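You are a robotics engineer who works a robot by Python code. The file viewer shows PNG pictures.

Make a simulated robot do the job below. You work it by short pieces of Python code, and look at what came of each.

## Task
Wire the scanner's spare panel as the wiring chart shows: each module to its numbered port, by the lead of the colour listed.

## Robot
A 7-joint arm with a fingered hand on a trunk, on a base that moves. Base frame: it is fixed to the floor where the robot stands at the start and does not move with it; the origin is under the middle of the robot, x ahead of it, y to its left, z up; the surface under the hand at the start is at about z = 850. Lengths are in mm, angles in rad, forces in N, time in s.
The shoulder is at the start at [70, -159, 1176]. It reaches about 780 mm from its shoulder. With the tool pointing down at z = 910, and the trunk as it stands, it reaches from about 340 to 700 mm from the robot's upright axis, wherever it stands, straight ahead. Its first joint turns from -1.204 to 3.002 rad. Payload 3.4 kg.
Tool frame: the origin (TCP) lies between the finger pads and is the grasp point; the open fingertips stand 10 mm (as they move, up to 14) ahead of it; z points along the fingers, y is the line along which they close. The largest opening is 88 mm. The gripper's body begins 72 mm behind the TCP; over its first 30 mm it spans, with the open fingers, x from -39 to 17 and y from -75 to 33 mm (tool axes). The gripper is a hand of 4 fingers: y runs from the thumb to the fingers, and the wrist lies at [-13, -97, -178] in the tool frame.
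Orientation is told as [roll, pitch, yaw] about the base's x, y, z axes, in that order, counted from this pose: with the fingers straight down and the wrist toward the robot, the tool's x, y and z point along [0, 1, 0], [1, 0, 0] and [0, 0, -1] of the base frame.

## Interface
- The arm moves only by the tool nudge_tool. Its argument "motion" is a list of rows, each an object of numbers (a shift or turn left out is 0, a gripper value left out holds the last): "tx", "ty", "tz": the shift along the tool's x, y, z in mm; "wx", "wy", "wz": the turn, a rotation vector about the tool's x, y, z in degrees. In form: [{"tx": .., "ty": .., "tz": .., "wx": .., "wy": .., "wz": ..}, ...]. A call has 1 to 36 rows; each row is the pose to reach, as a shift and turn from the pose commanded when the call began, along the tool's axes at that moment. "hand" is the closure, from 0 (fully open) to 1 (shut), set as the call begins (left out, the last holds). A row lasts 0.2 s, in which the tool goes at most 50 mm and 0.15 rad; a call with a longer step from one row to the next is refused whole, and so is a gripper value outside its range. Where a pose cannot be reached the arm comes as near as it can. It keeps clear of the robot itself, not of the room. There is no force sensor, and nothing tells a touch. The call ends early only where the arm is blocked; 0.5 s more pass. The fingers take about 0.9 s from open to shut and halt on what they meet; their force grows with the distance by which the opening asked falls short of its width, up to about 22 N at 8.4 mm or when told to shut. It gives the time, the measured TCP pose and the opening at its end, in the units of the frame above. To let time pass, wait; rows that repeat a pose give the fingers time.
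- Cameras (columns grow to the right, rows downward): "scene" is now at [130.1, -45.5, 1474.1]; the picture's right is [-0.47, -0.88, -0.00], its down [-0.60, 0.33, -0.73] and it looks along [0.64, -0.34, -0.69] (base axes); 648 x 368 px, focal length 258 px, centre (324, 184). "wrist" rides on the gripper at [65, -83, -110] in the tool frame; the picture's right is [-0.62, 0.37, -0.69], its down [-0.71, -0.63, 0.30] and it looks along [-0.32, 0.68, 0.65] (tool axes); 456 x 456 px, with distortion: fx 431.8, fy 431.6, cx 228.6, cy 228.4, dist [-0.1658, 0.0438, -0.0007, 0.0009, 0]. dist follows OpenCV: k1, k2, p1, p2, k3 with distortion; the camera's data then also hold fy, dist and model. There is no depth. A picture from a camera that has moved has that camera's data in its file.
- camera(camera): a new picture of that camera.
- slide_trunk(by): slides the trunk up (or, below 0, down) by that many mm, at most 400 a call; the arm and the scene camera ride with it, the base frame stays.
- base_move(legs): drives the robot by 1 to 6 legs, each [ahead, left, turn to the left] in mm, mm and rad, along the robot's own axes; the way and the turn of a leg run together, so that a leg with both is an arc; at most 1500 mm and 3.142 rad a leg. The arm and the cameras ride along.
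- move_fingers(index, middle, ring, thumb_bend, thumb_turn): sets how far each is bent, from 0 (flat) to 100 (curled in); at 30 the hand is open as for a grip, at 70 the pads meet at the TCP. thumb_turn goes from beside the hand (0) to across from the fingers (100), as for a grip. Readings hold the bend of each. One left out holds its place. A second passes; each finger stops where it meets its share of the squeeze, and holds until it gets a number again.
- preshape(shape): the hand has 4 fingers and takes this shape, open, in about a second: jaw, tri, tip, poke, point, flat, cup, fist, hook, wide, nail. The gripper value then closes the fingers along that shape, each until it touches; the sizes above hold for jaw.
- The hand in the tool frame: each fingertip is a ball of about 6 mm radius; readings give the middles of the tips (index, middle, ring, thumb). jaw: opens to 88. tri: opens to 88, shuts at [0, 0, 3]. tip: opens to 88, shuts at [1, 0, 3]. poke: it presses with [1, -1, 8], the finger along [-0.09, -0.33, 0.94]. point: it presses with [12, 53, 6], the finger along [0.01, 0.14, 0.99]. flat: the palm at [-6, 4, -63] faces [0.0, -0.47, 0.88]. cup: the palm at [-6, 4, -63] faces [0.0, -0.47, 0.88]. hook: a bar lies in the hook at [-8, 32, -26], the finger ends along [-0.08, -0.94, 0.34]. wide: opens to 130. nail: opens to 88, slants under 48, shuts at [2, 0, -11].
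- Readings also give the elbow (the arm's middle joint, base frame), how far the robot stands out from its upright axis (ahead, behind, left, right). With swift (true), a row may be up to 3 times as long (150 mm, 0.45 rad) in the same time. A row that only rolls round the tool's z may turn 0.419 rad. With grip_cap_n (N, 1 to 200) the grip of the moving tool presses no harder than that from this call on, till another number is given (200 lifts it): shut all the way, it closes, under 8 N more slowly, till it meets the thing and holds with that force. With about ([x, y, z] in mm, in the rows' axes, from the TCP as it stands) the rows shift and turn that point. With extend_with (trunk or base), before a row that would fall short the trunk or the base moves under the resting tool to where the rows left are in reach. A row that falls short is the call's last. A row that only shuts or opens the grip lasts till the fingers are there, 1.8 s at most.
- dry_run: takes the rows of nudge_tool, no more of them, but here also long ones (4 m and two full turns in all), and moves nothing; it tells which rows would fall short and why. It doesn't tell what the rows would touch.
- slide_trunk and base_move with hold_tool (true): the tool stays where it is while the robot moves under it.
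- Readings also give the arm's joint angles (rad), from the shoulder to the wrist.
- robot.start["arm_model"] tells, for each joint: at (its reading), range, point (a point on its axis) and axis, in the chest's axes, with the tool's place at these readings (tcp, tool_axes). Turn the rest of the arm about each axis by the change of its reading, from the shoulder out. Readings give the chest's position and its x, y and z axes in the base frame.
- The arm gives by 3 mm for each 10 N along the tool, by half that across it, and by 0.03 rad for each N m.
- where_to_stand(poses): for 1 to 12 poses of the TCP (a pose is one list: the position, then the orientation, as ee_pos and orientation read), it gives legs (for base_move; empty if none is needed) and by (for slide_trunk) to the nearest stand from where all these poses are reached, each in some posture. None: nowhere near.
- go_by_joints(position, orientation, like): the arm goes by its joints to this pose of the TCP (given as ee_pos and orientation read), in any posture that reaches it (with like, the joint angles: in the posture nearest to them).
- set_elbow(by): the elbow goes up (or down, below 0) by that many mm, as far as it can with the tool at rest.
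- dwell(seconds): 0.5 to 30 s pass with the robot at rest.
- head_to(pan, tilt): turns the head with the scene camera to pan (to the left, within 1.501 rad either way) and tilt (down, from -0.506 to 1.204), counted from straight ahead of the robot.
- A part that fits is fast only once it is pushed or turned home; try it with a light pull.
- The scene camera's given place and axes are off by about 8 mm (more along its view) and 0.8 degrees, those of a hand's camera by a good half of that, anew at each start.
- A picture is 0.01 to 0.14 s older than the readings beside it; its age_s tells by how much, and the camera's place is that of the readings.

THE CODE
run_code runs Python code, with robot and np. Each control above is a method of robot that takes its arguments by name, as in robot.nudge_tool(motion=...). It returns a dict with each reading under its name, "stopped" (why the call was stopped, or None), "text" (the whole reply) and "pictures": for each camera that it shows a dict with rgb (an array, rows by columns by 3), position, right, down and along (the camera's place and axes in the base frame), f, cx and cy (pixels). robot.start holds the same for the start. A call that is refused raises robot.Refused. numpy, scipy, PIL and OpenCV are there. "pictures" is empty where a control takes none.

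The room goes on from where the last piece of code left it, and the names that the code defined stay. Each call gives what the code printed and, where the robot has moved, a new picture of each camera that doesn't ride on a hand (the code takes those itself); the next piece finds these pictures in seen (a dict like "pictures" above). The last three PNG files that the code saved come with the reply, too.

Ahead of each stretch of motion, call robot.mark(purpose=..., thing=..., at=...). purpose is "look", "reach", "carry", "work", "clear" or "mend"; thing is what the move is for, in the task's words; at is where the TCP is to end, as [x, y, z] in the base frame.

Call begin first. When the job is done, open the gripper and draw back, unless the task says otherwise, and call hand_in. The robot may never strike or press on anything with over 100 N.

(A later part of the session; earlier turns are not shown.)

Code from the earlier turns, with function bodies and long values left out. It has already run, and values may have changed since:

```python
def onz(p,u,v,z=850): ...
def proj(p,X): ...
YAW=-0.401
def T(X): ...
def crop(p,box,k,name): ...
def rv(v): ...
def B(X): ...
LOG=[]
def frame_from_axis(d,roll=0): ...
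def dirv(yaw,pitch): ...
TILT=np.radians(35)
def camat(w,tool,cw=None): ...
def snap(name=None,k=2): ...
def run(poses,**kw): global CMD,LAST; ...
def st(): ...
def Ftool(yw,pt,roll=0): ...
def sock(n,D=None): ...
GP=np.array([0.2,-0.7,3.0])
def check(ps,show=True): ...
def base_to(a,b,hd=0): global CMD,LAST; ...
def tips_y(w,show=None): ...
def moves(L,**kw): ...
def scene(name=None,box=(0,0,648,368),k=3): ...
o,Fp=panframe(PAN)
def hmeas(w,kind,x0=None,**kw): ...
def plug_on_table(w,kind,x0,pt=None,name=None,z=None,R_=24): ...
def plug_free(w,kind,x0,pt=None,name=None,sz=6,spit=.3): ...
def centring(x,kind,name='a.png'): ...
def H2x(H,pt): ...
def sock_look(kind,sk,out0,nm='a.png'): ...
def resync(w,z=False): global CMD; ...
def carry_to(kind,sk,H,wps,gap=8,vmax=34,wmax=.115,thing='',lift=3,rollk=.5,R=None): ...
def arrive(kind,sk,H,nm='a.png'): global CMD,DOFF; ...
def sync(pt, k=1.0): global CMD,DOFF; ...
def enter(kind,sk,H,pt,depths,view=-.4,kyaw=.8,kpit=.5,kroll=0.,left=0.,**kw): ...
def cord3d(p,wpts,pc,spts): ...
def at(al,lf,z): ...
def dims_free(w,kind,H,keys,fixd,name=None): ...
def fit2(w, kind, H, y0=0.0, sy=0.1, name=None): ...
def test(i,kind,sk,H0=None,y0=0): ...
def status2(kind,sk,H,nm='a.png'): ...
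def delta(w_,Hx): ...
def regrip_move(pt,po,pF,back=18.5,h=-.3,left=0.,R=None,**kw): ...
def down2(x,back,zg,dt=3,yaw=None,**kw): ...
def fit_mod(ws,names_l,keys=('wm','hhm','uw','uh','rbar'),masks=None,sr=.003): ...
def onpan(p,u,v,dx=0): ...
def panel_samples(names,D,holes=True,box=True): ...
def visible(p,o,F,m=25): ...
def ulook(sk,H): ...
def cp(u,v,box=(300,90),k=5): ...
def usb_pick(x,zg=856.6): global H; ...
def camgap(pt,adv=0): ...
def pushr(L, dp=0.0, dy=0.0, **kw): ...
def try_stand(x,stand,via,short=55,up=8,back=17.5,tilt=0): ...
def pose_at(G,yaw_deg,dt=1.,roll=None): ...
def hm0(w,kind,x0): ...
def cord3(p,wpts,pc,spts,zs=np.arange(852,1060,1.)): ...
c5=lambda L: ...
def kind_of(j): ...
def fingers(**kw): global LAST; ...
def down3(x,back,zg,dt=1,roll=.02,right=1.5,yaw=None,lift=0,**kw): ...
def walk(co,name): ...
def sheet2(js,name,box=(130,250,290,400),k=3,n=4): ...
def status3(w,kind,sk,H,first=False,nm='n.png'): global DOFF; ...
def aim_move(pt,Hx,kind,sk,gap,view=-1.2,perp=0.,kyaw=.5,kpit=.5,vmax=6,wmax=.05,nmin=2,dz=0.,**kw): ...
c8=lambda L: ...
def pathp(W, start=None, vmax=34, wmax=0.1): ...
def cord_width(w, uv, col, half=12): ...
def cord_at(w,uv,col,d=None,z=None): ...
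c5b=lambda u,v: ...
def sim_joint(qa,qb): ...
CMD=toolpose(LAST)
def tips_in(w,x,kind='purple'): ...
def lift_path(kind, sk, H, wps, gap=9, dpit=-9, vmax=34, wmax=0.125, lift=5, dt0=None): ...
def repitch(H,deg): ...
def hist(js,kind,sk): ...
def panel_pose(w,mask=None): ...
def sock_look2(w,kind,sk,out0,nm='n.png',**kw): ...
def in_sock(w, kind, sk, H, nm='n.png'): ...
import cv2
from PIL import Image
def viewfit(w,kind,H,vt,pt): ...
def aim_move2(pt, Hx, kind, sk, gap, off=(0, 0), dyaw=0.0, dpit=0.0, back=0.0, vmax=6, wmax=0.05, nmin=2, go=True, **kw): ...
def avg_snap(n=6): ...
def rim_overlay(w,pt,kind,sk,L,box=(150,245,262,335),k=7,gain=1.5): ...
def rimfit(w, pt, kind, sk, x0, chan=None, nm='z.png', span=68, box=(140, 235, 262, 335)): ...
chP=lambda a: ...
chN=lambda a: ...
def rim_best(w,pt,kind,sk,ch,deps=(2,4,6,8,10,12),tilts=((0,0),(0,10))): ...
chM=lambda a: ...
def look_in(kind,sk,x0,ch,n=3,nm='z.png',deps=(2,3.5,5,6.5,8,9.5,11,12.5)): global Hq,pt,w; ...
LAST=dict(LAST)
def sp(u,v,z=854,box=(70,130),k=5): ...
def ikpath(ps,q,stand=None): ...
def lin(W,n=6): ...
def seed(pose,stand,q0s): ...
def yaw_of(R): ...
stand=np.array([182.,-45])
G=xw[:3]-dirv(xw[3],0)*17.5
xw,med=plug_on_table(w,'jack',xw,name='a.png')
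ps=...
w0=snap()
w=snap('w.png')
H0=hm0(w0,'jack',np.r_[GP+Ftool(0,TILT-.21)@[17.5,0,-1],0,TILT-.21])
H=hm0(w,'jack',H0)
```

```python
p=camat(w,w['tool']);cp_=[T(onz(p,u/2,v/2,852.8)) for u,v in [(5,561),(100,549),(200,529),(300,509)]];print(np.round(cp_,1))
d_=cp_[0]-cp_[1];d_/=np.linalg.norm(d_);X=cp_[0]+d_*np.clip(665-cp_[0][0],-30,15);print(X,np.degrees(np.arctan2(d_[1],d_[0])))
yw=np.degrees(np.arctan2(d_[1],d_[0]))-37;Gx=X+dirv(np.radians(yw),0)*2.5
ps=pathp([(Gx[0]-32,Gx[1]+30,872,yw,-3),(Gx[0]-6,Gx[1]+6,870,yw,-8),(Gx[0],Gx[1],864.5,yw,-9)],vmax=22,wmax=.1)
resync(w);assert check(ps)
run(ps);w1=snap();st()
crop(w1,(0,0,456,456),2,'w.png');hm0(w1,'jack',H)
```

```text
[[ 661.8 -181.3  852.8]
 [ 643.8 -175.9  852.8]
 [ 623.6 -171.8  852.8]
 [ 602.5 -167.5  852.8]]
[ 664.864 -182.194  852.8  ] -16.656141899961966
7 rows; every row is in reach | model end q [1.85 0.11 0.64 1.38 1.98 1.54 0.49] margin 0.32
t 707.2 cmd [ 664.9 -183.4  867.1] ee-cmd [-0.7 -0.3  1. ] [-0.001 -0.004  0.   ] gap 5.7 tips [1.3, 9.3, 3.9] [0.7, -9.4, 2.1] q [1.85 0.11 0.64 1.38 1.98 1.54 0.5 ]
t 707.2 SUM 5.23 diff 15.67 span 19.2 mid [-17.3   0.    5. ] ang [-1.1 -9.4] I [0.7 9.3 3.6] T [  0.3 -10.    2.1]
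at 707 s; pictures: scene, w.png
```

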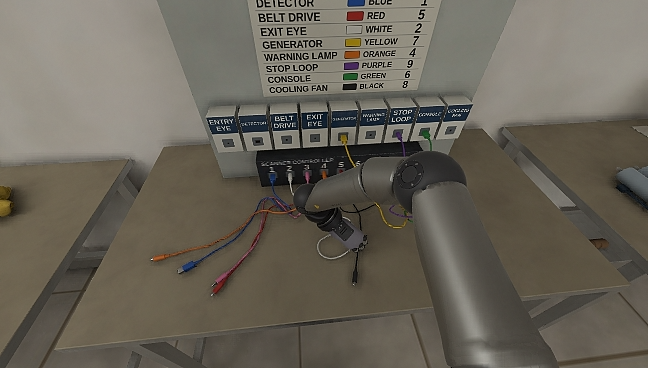

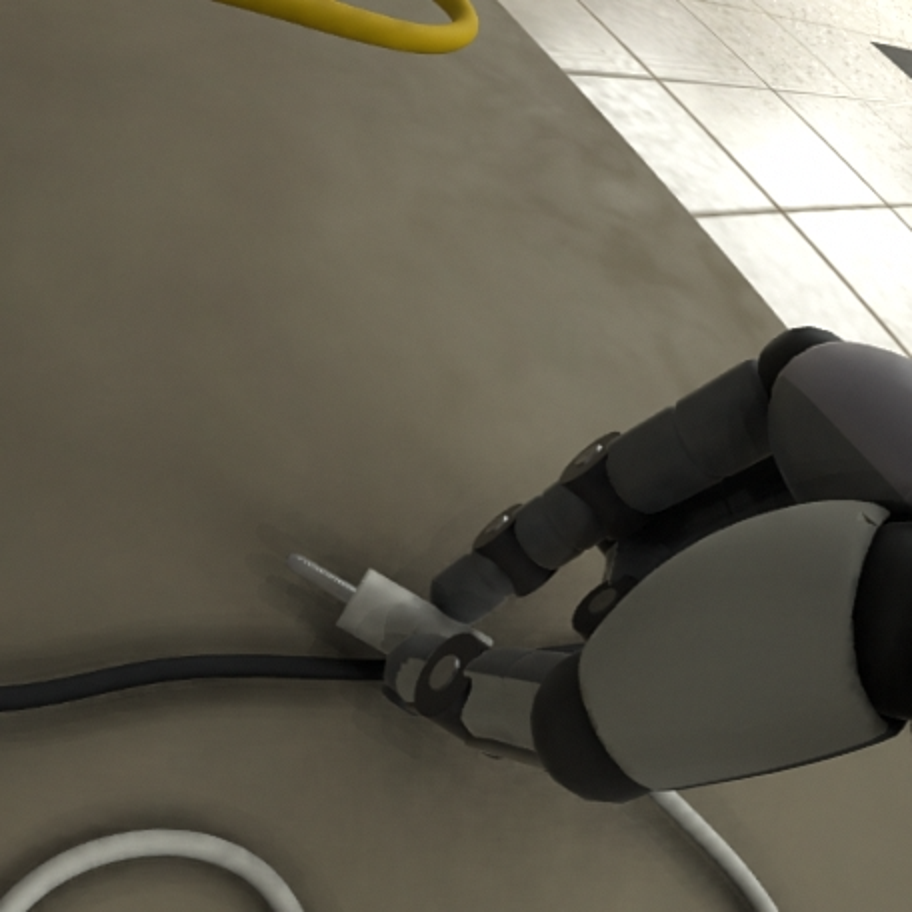

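```python
p=camat(w1,w1['tool']);cp_=np.array([T(onz(p,u/2,v/2,852.8)) for u,v in [(220,666),(300,665),(378,669),(560,649)]]);Fq=frame_from_axis(dirv(np.radians(yw),0))
Gn=T(w1['tool'][0]+w1['tool'][1]@GP);print(((cp_-Gn)@Fq).round(1))
robot.mark(purpose='reach',thing='white plug, deeper grip',at=B(np.array([Gx[0],Gx[1],861])).tolist())
G0=T(CMD[0]+CMD[1]@GP)
ps=[CMD]+pathp([(G0[0],G0[1],863.5,yw,-2),(G0[0],G0[1],861.0,yw,6,.03)],vmax=5,wmax=.08)
run(ps,hand=0.82);st()
w=snap('w.png');xp,med=plug_free(w,'jack',np.r_[Gn[:2]+Fq[:2,0]*17.3,860.5,np.radians(yw),-.03],name='a.png',sz=1.5);tips_in(w,xp)
```

```text
[[ 30.8  21.5 -12.1]
 [ 19.1  13.5 -12.1]
 [  6.5   6.2 -12.1]
 [-24.1 -18.4 -12.1]]
t 709.8 cmd [ 664.5 -183.   863.1] ee-cmd [-0.6 -0.9  0.6] [-0.002 -0.    -0.001] gap 15.4 tips [0.9, 14.7, 3.7] [0.3, -13.5, 2.3] q [ 1.82 -0.02  0.56  1.38  1.91  1.57  0.74]
plug [ 675.5 -197.7  860.3] yaw,pitch [-53.5  -1.6] sd [0.2 0.2 0.5] [0.7 1.1] n 53 med 0.12
I [-15.6 -14.6  -0.1] T [-17.1  14.7   1.6] uI 12.41 uT -11.71 SUM 0.70 tips z 860.7 862.4
at 710 s; pictures: scene, w.png, a.png
```

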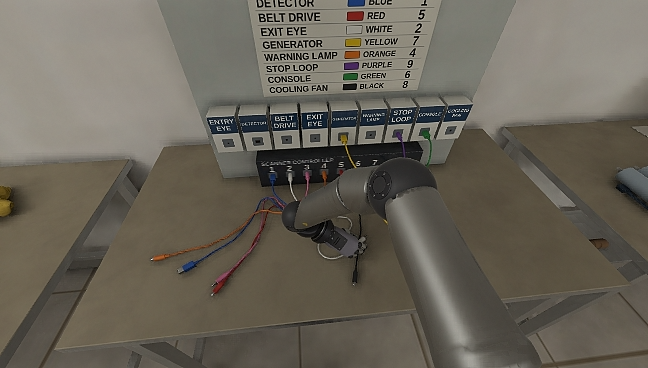

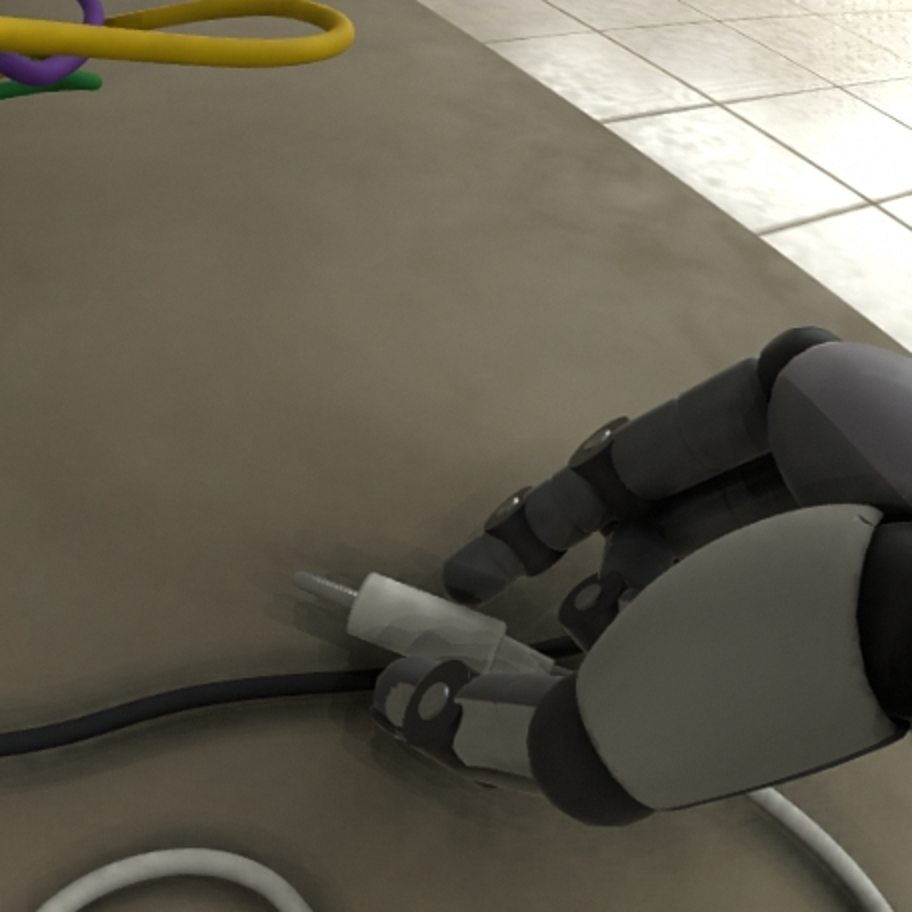

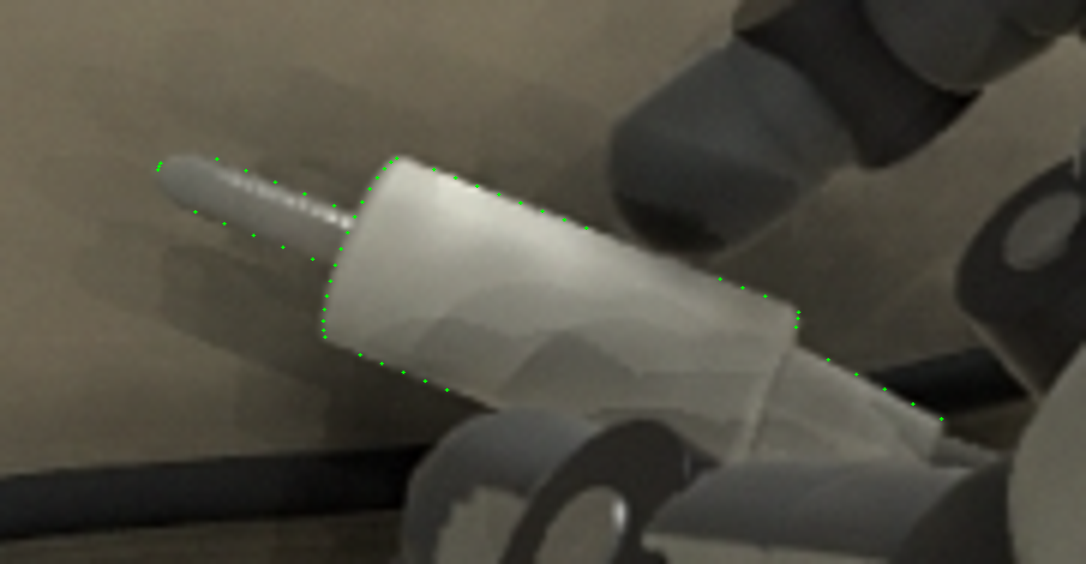

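```python
q=LOG[308];g_=T(q['tool'][0]+q['tool'][1]@GP)
x_,_=plug_free(q,'purple',np.r_[g_[:2]+dirv(np.radians(91),0)[:2]*18,860.5,np.radians(91),-.03],sz=1.5);tips_in(q,x_)
hm0(LOG[309],'purple',np.r_[GP+Ftool(0,TILT+.1)@[17.5,0,2],0,TILT+.1]);hm0(LOG[310],'purple',np.r_[GP+Ftool(0,TILT-.05)@[17.5,0,2],0,TILT-.05])
for i in (311,312):hm0(LOG[i],'purple',np.r_[GP+Ftool(0,TILT-.1)@[17.5,0,3],0,TILT-.1])
```

```text
plug [ 609.3 -281.6  858.6] yaw,pitch [101.2  -4.3] sd [0.4 0.2 0.7] [1.  1.4] n 51 med 0.23
I [-19.5 -13.3  -1.5] T [-16.8  15.8   0.4] uI 10.37 uT -13.06 SUM -2.69 tips z 858.6 860.3
t 632.5 SUM -2.77 diff 17.39 span 21.6 mid [-17.7   0.   -2.4] ang [-4.1 14.2] I [ 0.8 10.7  3.6] T [ -0.3 -10.9   1.6]
t 637.5 SUM -3.88 diff 17.13 span 21.2 mid [-17.9   0.3  -3. ] ang [-5.5  4.2] I [ 0.8 10.8  3.7] T [ -0.5 -10.4   1.5]
t 639.2 SUM -4.30 diff 17.60 span 21.8 mid [-18.    0.1  -3.7] ang [-4.3  0.5] I [ 0.7 11.3  3.6] T [ -0.2 -10.5   1.7]
t 640.4 SUM -4.09 diff 16.84 span 20.9 mid [-18.2   0.2  -3.4] ang [-3.5 -1.1] I [ 0.6 10.9  3.5] T [ -0.3 -10.1   1.6]
at 710 s; pictures: none, as the robot has not moved
```

```python
d_=dirv(YAW+np.radians(yw),0)
run([(CMD[0]+[0,0,-1.0]-d_*.8,CMD[1]),(CMD[0]+[0,0,-1.9]-d_*1.6,CMD[1])])
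w=snap();xp,med=plug_free(w,'jack',xp,name='a.png',sz=1.5);tips_in(w,xp)
if True:
    a,b=tips_y(w);mid=T(w['tool'][0]+w['tool'][1]@(a+b)/2);e=frame_from_axis(dirv(xp[3],xp[4])).T@(mid-xp[:3])
    H=np.r_[GP+Ftool(0,TILT+.13)@[17.8,0,1.2],0,TILT+.13]
    ps,Hc=lift_path('jack','m4',H,[(672,-186,885,-52),(705,-170,945,-35),(770,-120,1010,-12)],gap=8,dpit=-10)
    check(ps);print([T(p_+R_@GP).round().tolist() for p_,R_ in ps[::2]])
```

```text
plug [ 676.  -198.3  859.9] yaw,pitch [-53.1  -1.1] sd [0.2 0.3 0.5] [0.7 1.1] n 52 med 0.14
I [-17.5 -14.6  -1.6] T [-18.8  14.7   0.1] uI 11.58 uT -12.46 SUM -0.87 tips z 858.6 860.3
end [ 865.5  -87.7 1032.1] yaw 0.1 dt -2.6
13 rows; every row is in reach | model end q [ 1.95 -0.1   0.75  0.84  1.64  1.37 -0.52] margin 0.3
[[665.0, -183.0, 864.0], [679.0, -184.0, 902.0], [704.0, -171.0, 943.0], [736.0, -145.0, 983.0], [780.0, -115.0, 1015.0], [836.0, -94.0, 1033.0], [865.0, -88.0, 1032.0]]
at 711 s; pictures: scene, a.png
```

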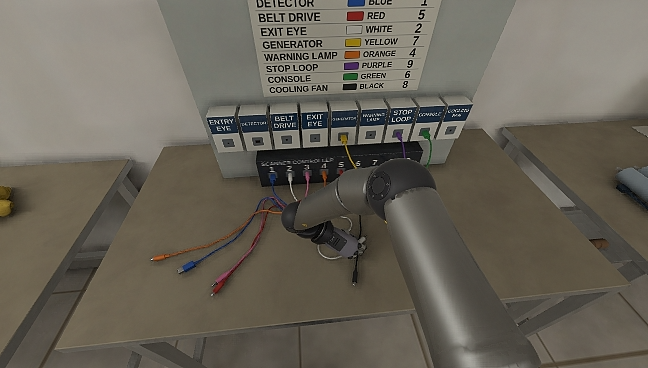

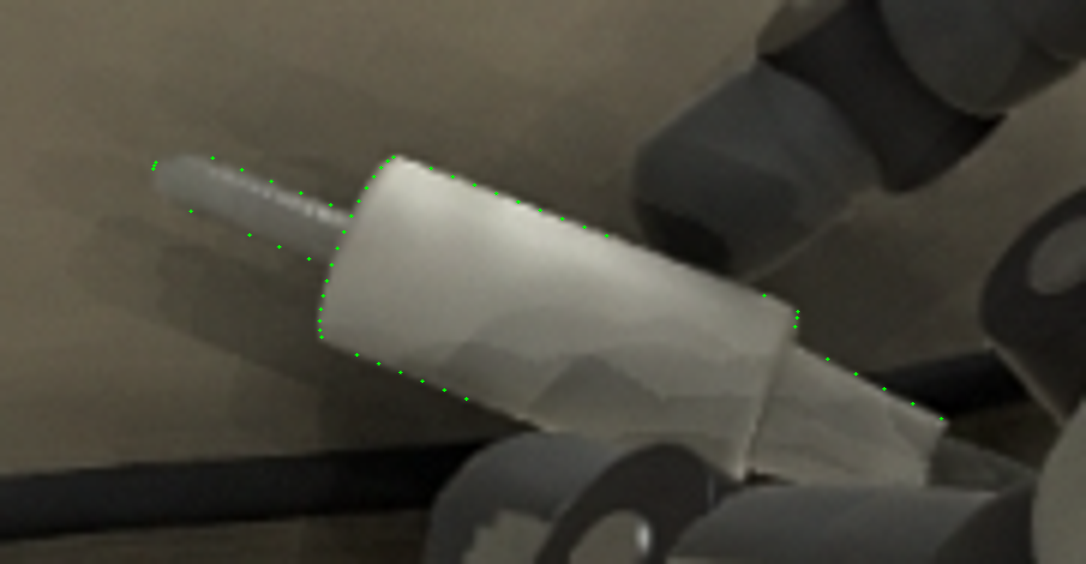

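```python
run([CMD]*2,hand=0.945);w0=snap();st()
H,uI,uT,e,a,b=hmeas(w0,'jack',H);print('SUM %.2f span %.1f'%(uI+uT,a[1]-b[1]),e.round(1),np.degrees([H[3],H[4]-TILT]).round(1))
if -3.2<uI+uT<.6 and LAST['finger_gap']>7:
    ps,Hc=lift_path('jack','m4',H,[(668,-178,887,-50),(692,-147,945,-32),(765,-106,1012,-10)],gap=8,dpit=-9)
    robot.mark(purpose='carry',thing='white plug to EXIT EYE',at=ps[-1][0].tolist())
    run(ps);st();w=snap('w.png')
    Hq,pt,est,H2=status3(w,'jack','m4',Hc,first=True)
```

```text
t 712.1 cmd [ 663.5 -181.7  861.2] ee-cmd [ 0.1 -2.2  0.1] [-0.002 -0.    -0.001] gap 9.2 tips [0.7, 8.8, 3.2] [-1.0, -10.6, 1.5] q [ 1.81 -0.03  0.56  1.38  1.91  1.57  0.74]
SUM -0.52 span 20.6 [-17.7  -0.5  -1.2] [-3.9  8.8]
end [ 866.3  -87.7 1031.8] yaw -2.4 dt -0.2
t 715.4 cmd [ 864.4  -88.4 1034.2] ee-cmd [ 0.3 -1.3  0.4] [-0.006  0.001 -0.006] gap 9.3 tips [1.8, 8.8, 2.8] [0.6, -9.6, 1.9] q [ 1.93 -0.12  0.74  0.82  1.62  1.4  -0.46]
t 715.4 SUM -0.93 span 20.8 back 18.1 Iy 10.4 Ty -10.4 | lag [ 0.9 -1.5  0.6] panel (254, 0.08)
  held: depth -5.8 view -0.39 perp -0.58 [ 4.1 -2.2]  fit2: depth -5.7 view 0.10 perp -0.95 [ 5.6 -1.7] rb 6.01 med 0.24 -> view 1.09 (0.57 1.61)
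  mid vs axis [-38.1  -2.3  -0.7] in hand [-6.8  2.2] cam [-40.  80. 132.]
at 715 s; pictures: scene, w.png, n.png
```

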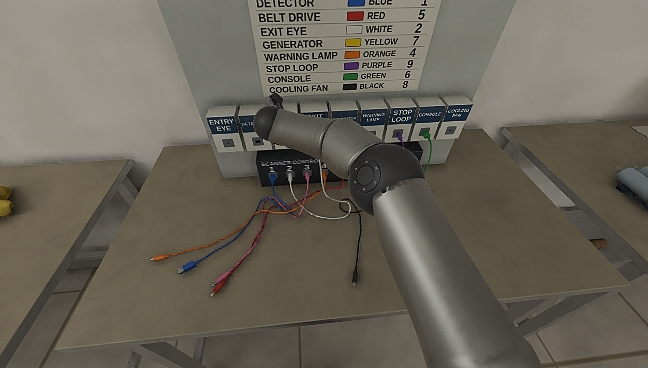

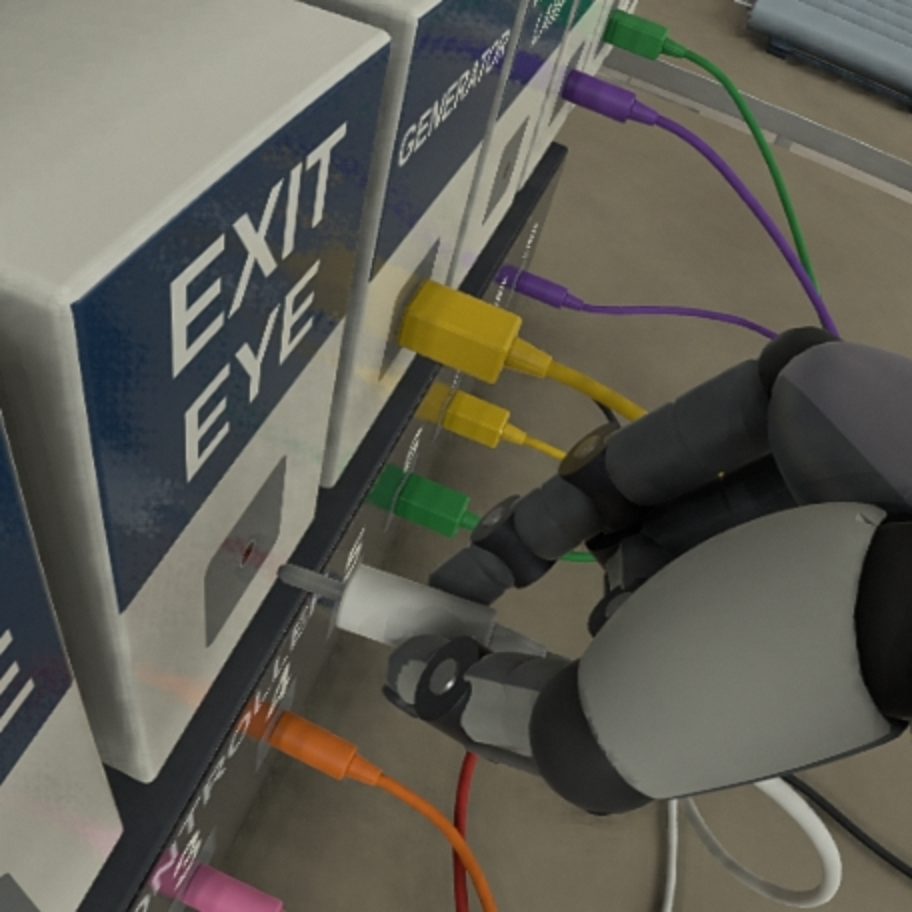

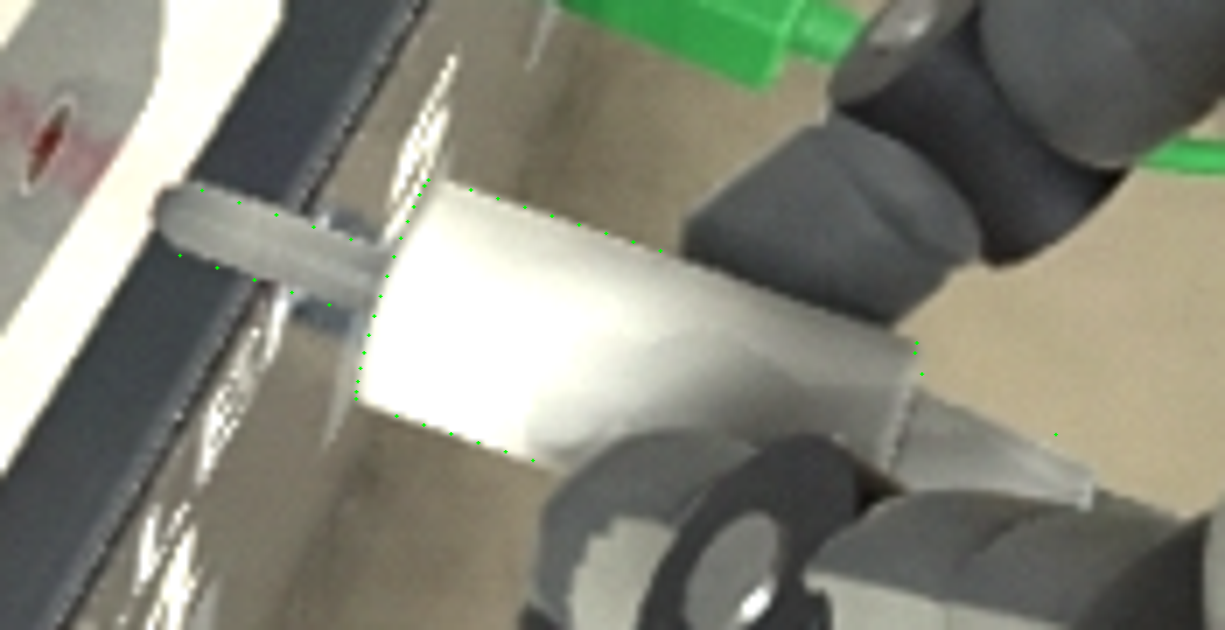

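```python
aim_move2(pt,H2,'jack','m4',1.5,off=(-.3,-1.0),dyaw=-4.5,dpit=0,vmax=4,wmax=.04)
w=snap('w.png');st()
Hq,pt,est,H2=status3(w,'jack','m4',Hq)
```

```text
4 rows, tip shift [ 4.2 -1.1 -0.6] tcp [ 868.5  -86.8 1033.6]
t 716.6 cmd [ 868.5  -86.8 1033.6] ee-cmd [-0.4 -0.8 -0.3] [-0.005  0.005 -0.   ] gap 9.3 tips [1.8, 8.8, 2.8] [0.6, -9.6, 1.9] q [ 1.86 -0.19  0.74  0.63  1.64  1.46 -0.5 ]
t 716.6 SUM -0.55 span 20.8 back 17.9 Iy 10.4 Ty -10.4 | lag [ 0.3 -0.8  0.2] panel (230, 0.08)
  held: depth -2.4 view -2.04 perp -0.71 [-1.2 -2.9]  fit2: depth -2.5 view -4.46 perp -0.74 [-2.7 -5.5] rb 6.11 med 0.14 -> view -1.95 (-1.59 -2.31)
  mid vs axis [-34.5  -0.2  -1.6] in hand [-5.5  2.6] cam [-30.  81. 131.]
at 717 s; pictures: scene, w.png, n.png
```

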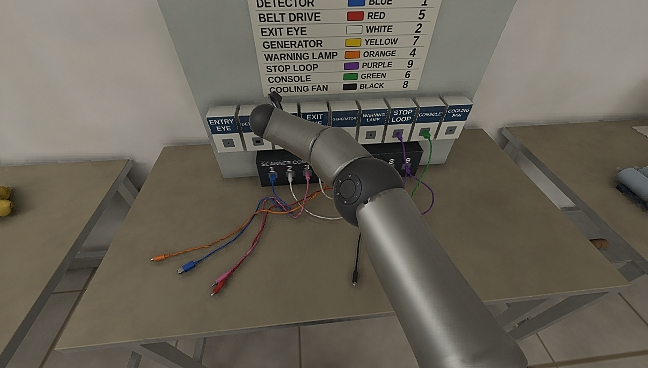

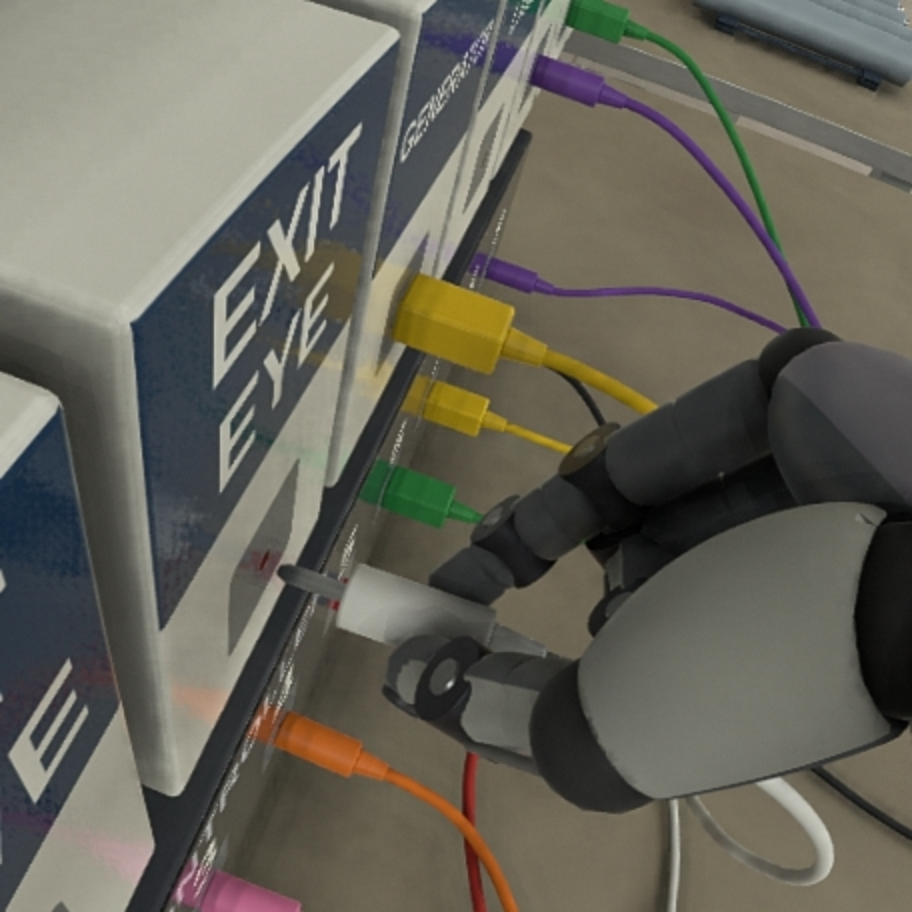

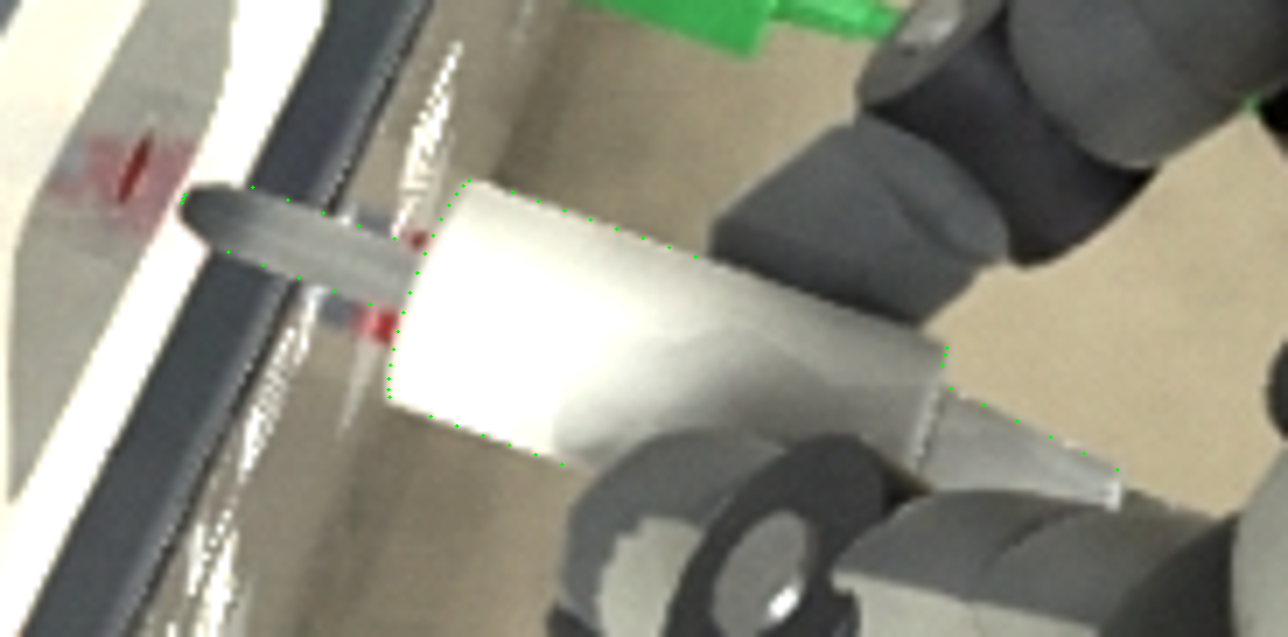

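```python
robot.mark(purpose='work',thing='white plug into EXIT EYE',at=B(np.array([890.,-86,1033])).tolist())
c0,Rc=CMD;R1=Fp@rv(np.radians([0,-2,0]))@Fp.T@Rc
run([(c0+Fp@np.array(v),R1) for v in [(.8,0,.3),(2.2,0,.3),(3.8,0,.3),(5.6,0,.3)]])
chW=lambda a:a.mean(2)*.5
w=avg_snap(2);st();crop(w,(120,215,300,370),6,'z.png')
Hq,pt,ax=in_sock(w,'jack','m4',Hq)
```

```text
t 718.0 cmd [ 874.1  -86.8 1033.9] ee-cmd [-3.4 -1.2  0. ] [0.002 0.003 0.001] gap 9.2 tips [1.8, 8.8, 2.8] [0.6, -9.6, 1.9] q [ 1.86 -0.19  0.73  0.64  1.62  1.44 -0.47]
t 718.0 depth 0.4 tilt left,up [-1.3 -1.9] axis at pinch [-30.9   0.1   1.4] mid [-30.9   0.   -0.5] back 17.0 e -1.8 SUM -1.8 span 20.5 lag [-1.9 -0.5  1. ] med 0.41 (225, 0.09)
at 718 s; pictures: scene, z.png, n.png
```

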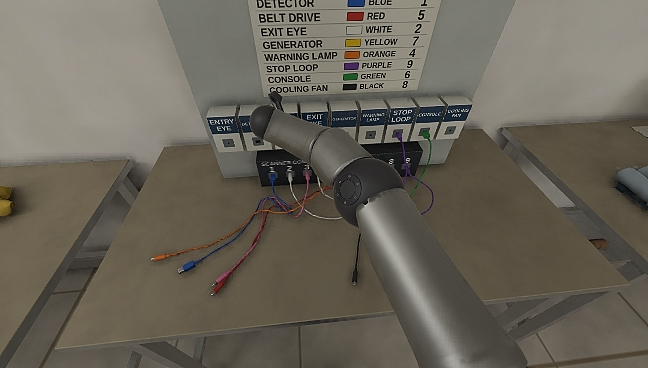

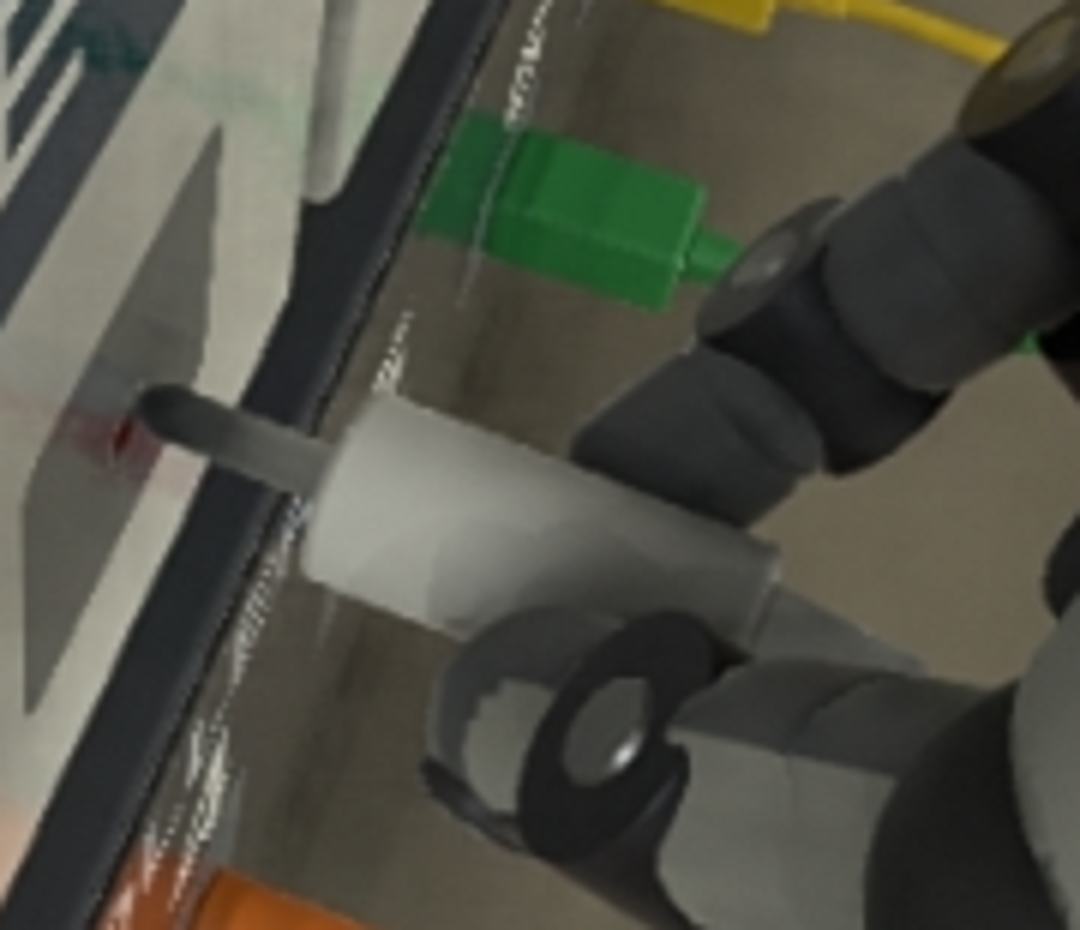

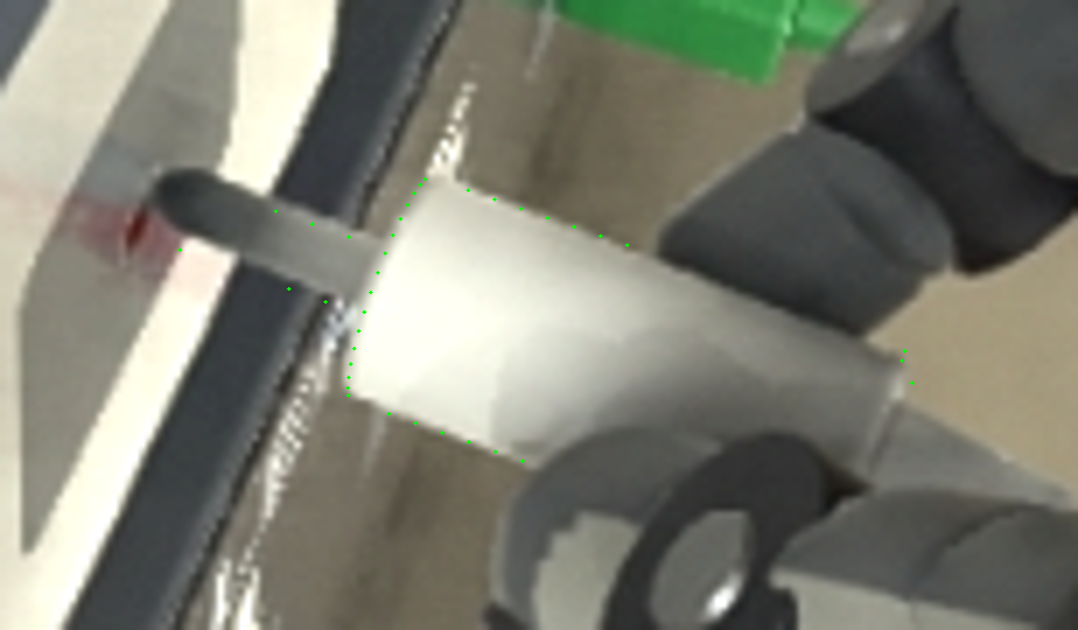

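```python
w=avg_snap(6)
Hq,pt,est,H2=status3(w,'jack','m4',H2)
p=camat(w,pt);k=16;box=(130,268,170,298)
t=cv2.resize(np.clip((w['rgb'][box[1]:box[3],box[0]:box[2]]/255.)**.7*255*1.7,0,255).astype(np.uint8),None,fx=k*1.5,fy=k*1.5,interpolation=cv2.INTER_CUBIC).copy();k=k*1.5
for y_ in range(-4,5,2):
    for z_ in range(-4,5,2):
        u_,v_=proj(p,o+Fp@(sock('m4')+[0,y_,z_]))[0];c_=(int((u_-box[0]+.5)*k),int((v_-box[1]+.5)*k));cv2.circle(t,c_,2,(0,255,0),-1);cv2.putText(t,'%d,%d'%(y_,z_),(c_[0]-48,c_[1]+4),0,.42,(0,0,255),1)
Image.fromarray(t).save('z.png')
```

```text
t 718.0 SUM -0.75 span 20.5 back 17.4 Iy 10.4 Ty -10.1 | lag [-1.9 -0.4  1. ] panel (227, 0.09)
  held: depth 0.6 view 0.10 perp 1.77 [-2.7  1.5]  fit2: depth 0.6 view -0.22 perp 1.75 [-3.  1.] rb 6.03 med 0.12 -> view 1.19 (0.97 1.41)
  mid vs axis [-30.9   0.   -0.5] in hand [-4.1  0.3] cam [-31.  81. 133.]
at 718 s; pictures: n.png, z.png
```

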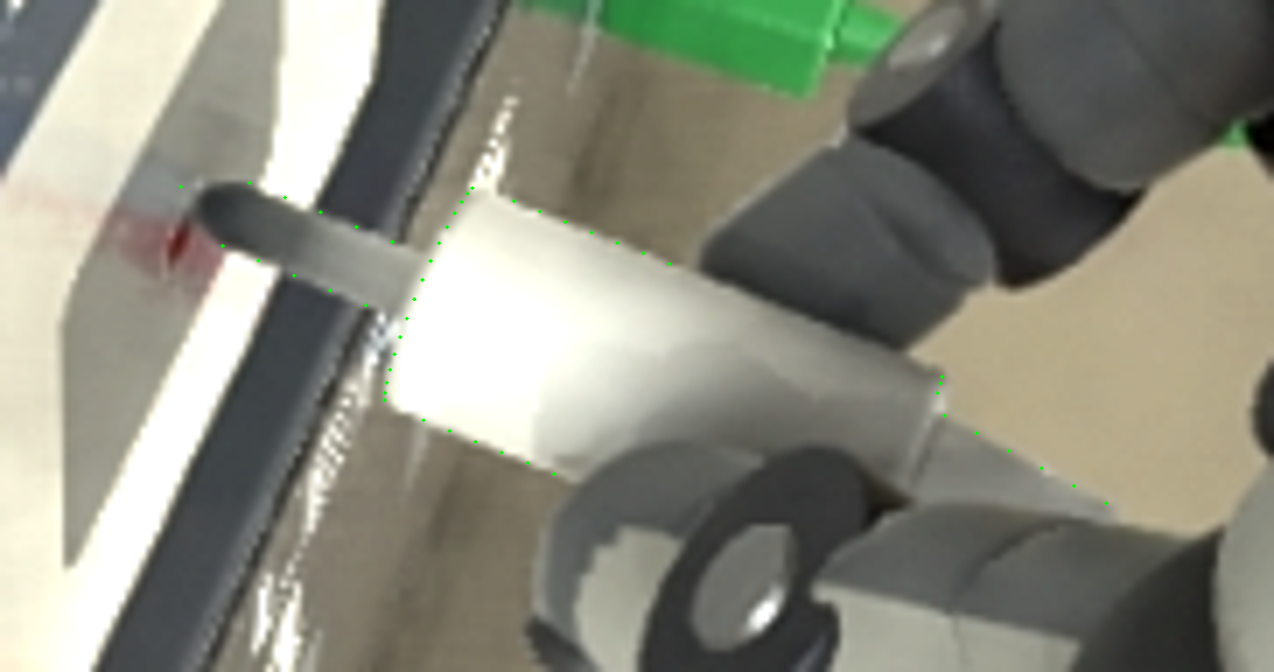

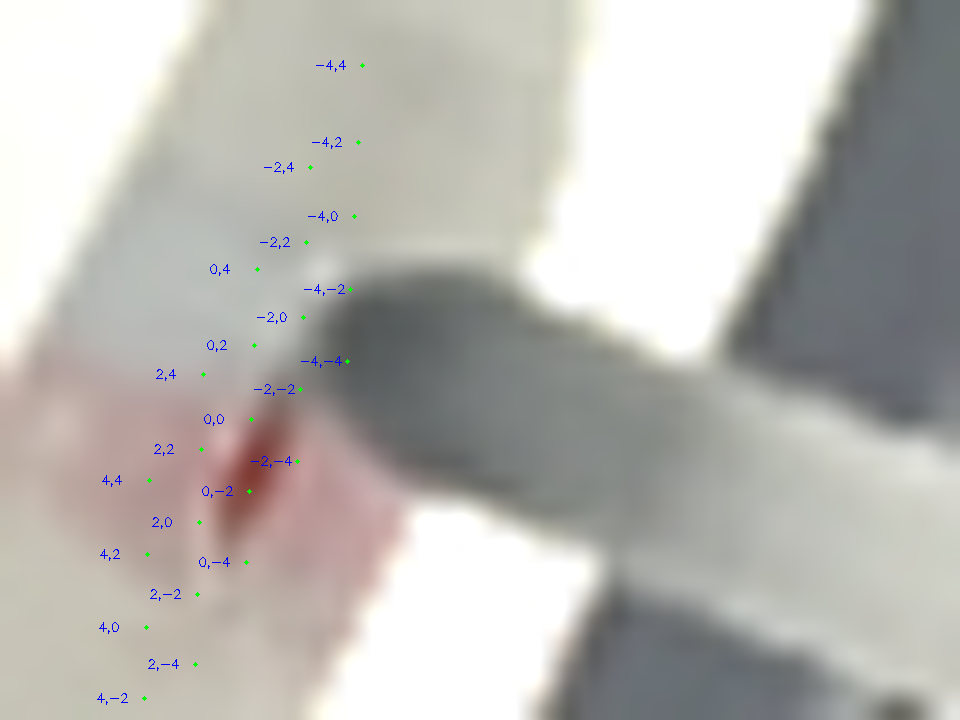

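```python
moves([(-2.2,.4,0),(-2.6,1.6,0)])
w=avg_snap(4);st()
Hq,pt,est,H2=status3(w,'jack','m4',H2)
def tipgrid(w,pt,sk,nm='z.png',k=24):
    p=camat(w,pt);c=proj(p,o+Fp@sock(sk))[0];box=(int(c[0])-12,int(c[1])-16,int(c[0])+28,int(c[1])+14)
    t=cv2.resize(np.clip((w['rgb'][box[1]:box[3],box[0]:box[2]]/255.)**.7*255*1.6,0,255).astype(np.uint8),None,fx=k,fy=k,interpolation=cv2.INTER_CUBIC).copy()
    for y_ in range(-4,5,2):
        for z_ in range(-4,5,2):
            u_,v_=proj(p,o+Fp@(sock(sk)+[0,y_,z_]))[0];c_=(int((u_-box[0]+.5)*k),int((v_-box[1]+.5)*k));cv2.circle(t,c_,2,(0,255,0),-1);cv2.putText(t,'%d,%d'%(y_,z_),(c_[0]-48,c_[1]+4),0,.42,(0,0,255),1)
    Image.fromarray(t).save(nm)
tipgrid(w,pt,'m4')
```

```text
t 719.1 cmd [ 871.5  -85.2 1033.9] ee-cmd [ 0.3 -0.5 -0.1] [0.002 0.003 0.003] gap 9.2 tips [1.8, 8.8, 2.8] [2.0, -10.2, 2.7] q [ 1.87 -0.19  0.73  0.66  1.62  1.44 -0.46]
t 719.1 SUM -0.43 span 20.1 back 18.1 Iy 10.4 Ty -9.7 | lag [ 0.5 -0.8  0.3] panel (225, 0.08)
  held: depth 1.4 view -0.44 perp 0.81 [-4.1  0.7]  fit2: depth 1.3 view -3.17 perp 0.76 [-6.2 -2.7] rb 6.09 med 0.14 -> view -0.52 (0.09 -1.12)
  mid vs axis [-30.8   1.   -1.2] in hand [-2.6  1.1] cam [-32.  82. 132.]
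at 719 s; pictures: scene, n.png, z.png
```

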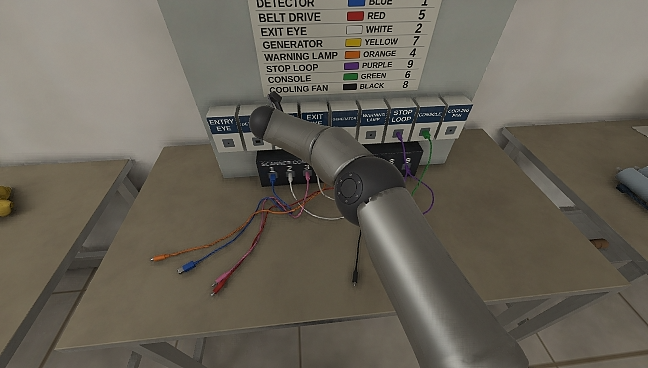

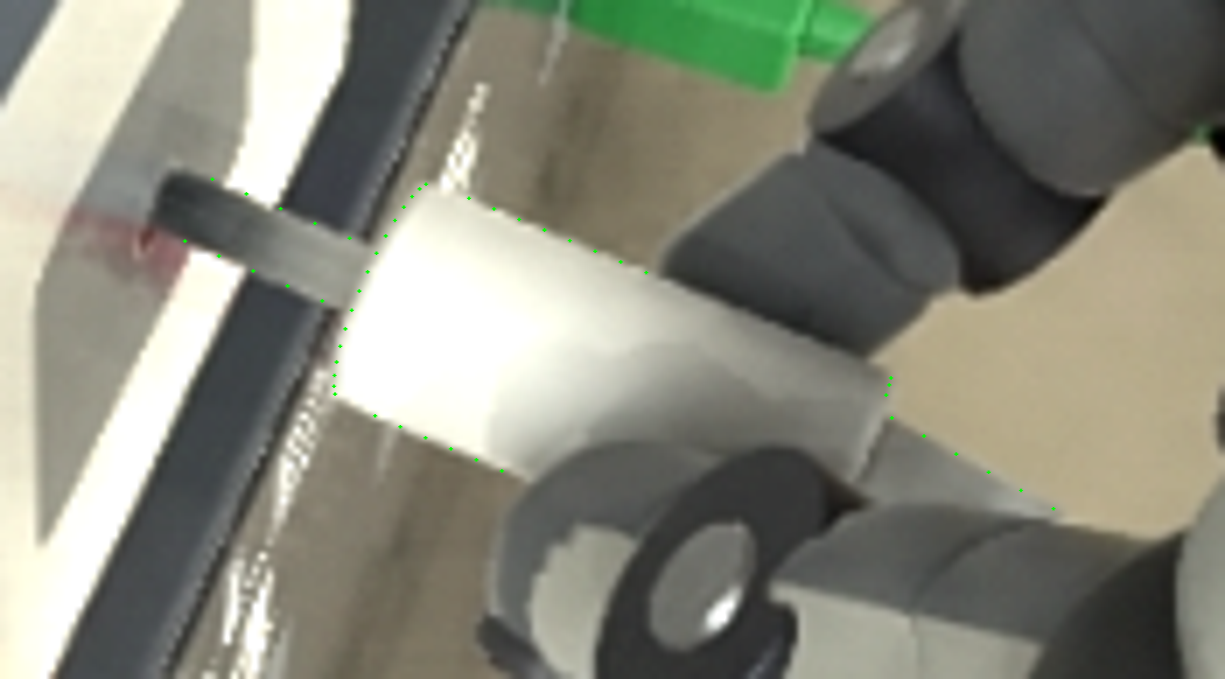

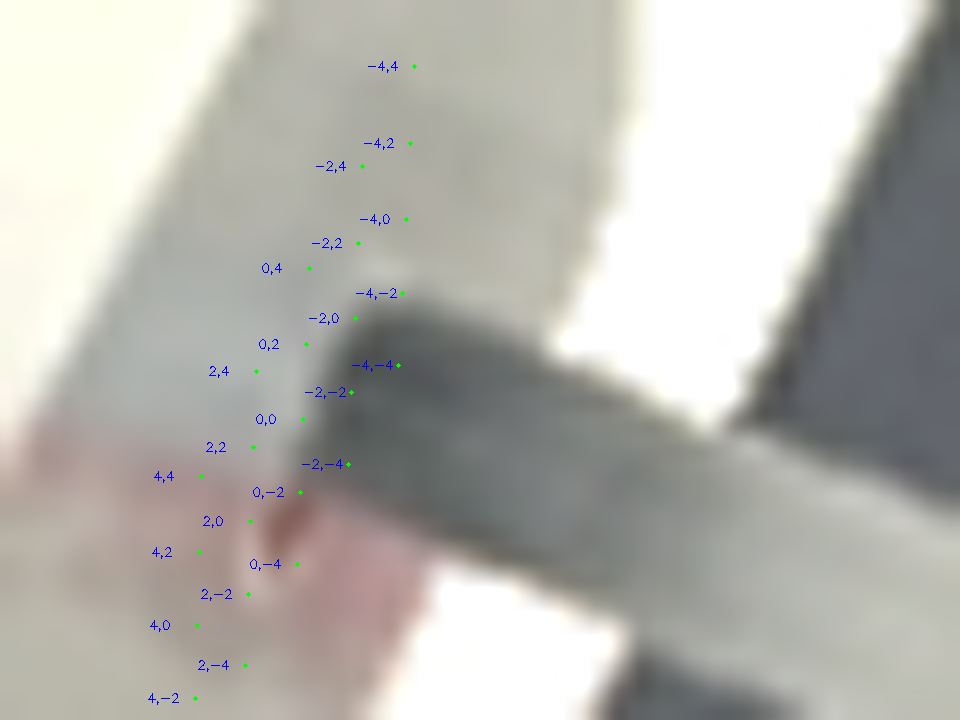

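```python
moves([(1.5,-1.4,-.3),(3.2,-1.8,-.6),(6,-1.5,-.8),(9,-1.0,-1.0)])
w=avg_snap(2);st();crop(w,(120,215,300,370),6,'z.png')
Hq,pt,ax=in_sock(w,'jack','m4',Hq)
```

```text
t 720.4 cmd [ 880.5  -86.2 1032.9] ee-cmd [-1.8 -1.1  0.2] [-0.001  0.004  0.004] gap 8.4 tips [1.5, 9.4, 3.1] [1.1, -9.8, 2.6] q [ 1.81 -0.22  0.73  0.53  1.62  1.44 -0.52]
t 720.4 depth 7.4 tilt left,up [-2.2  2.9] axis at pinch [-24.6   1.1  -1.4] mid [-24.6   0.8  -2.6] back 17.9 e -1.2 SUM -0.7 span 19.8 lag [-1.3 -0.4 -0.2] med 0.12 (224, 0.1)
at 720 s; pictures: scene, z.png, n.png
```

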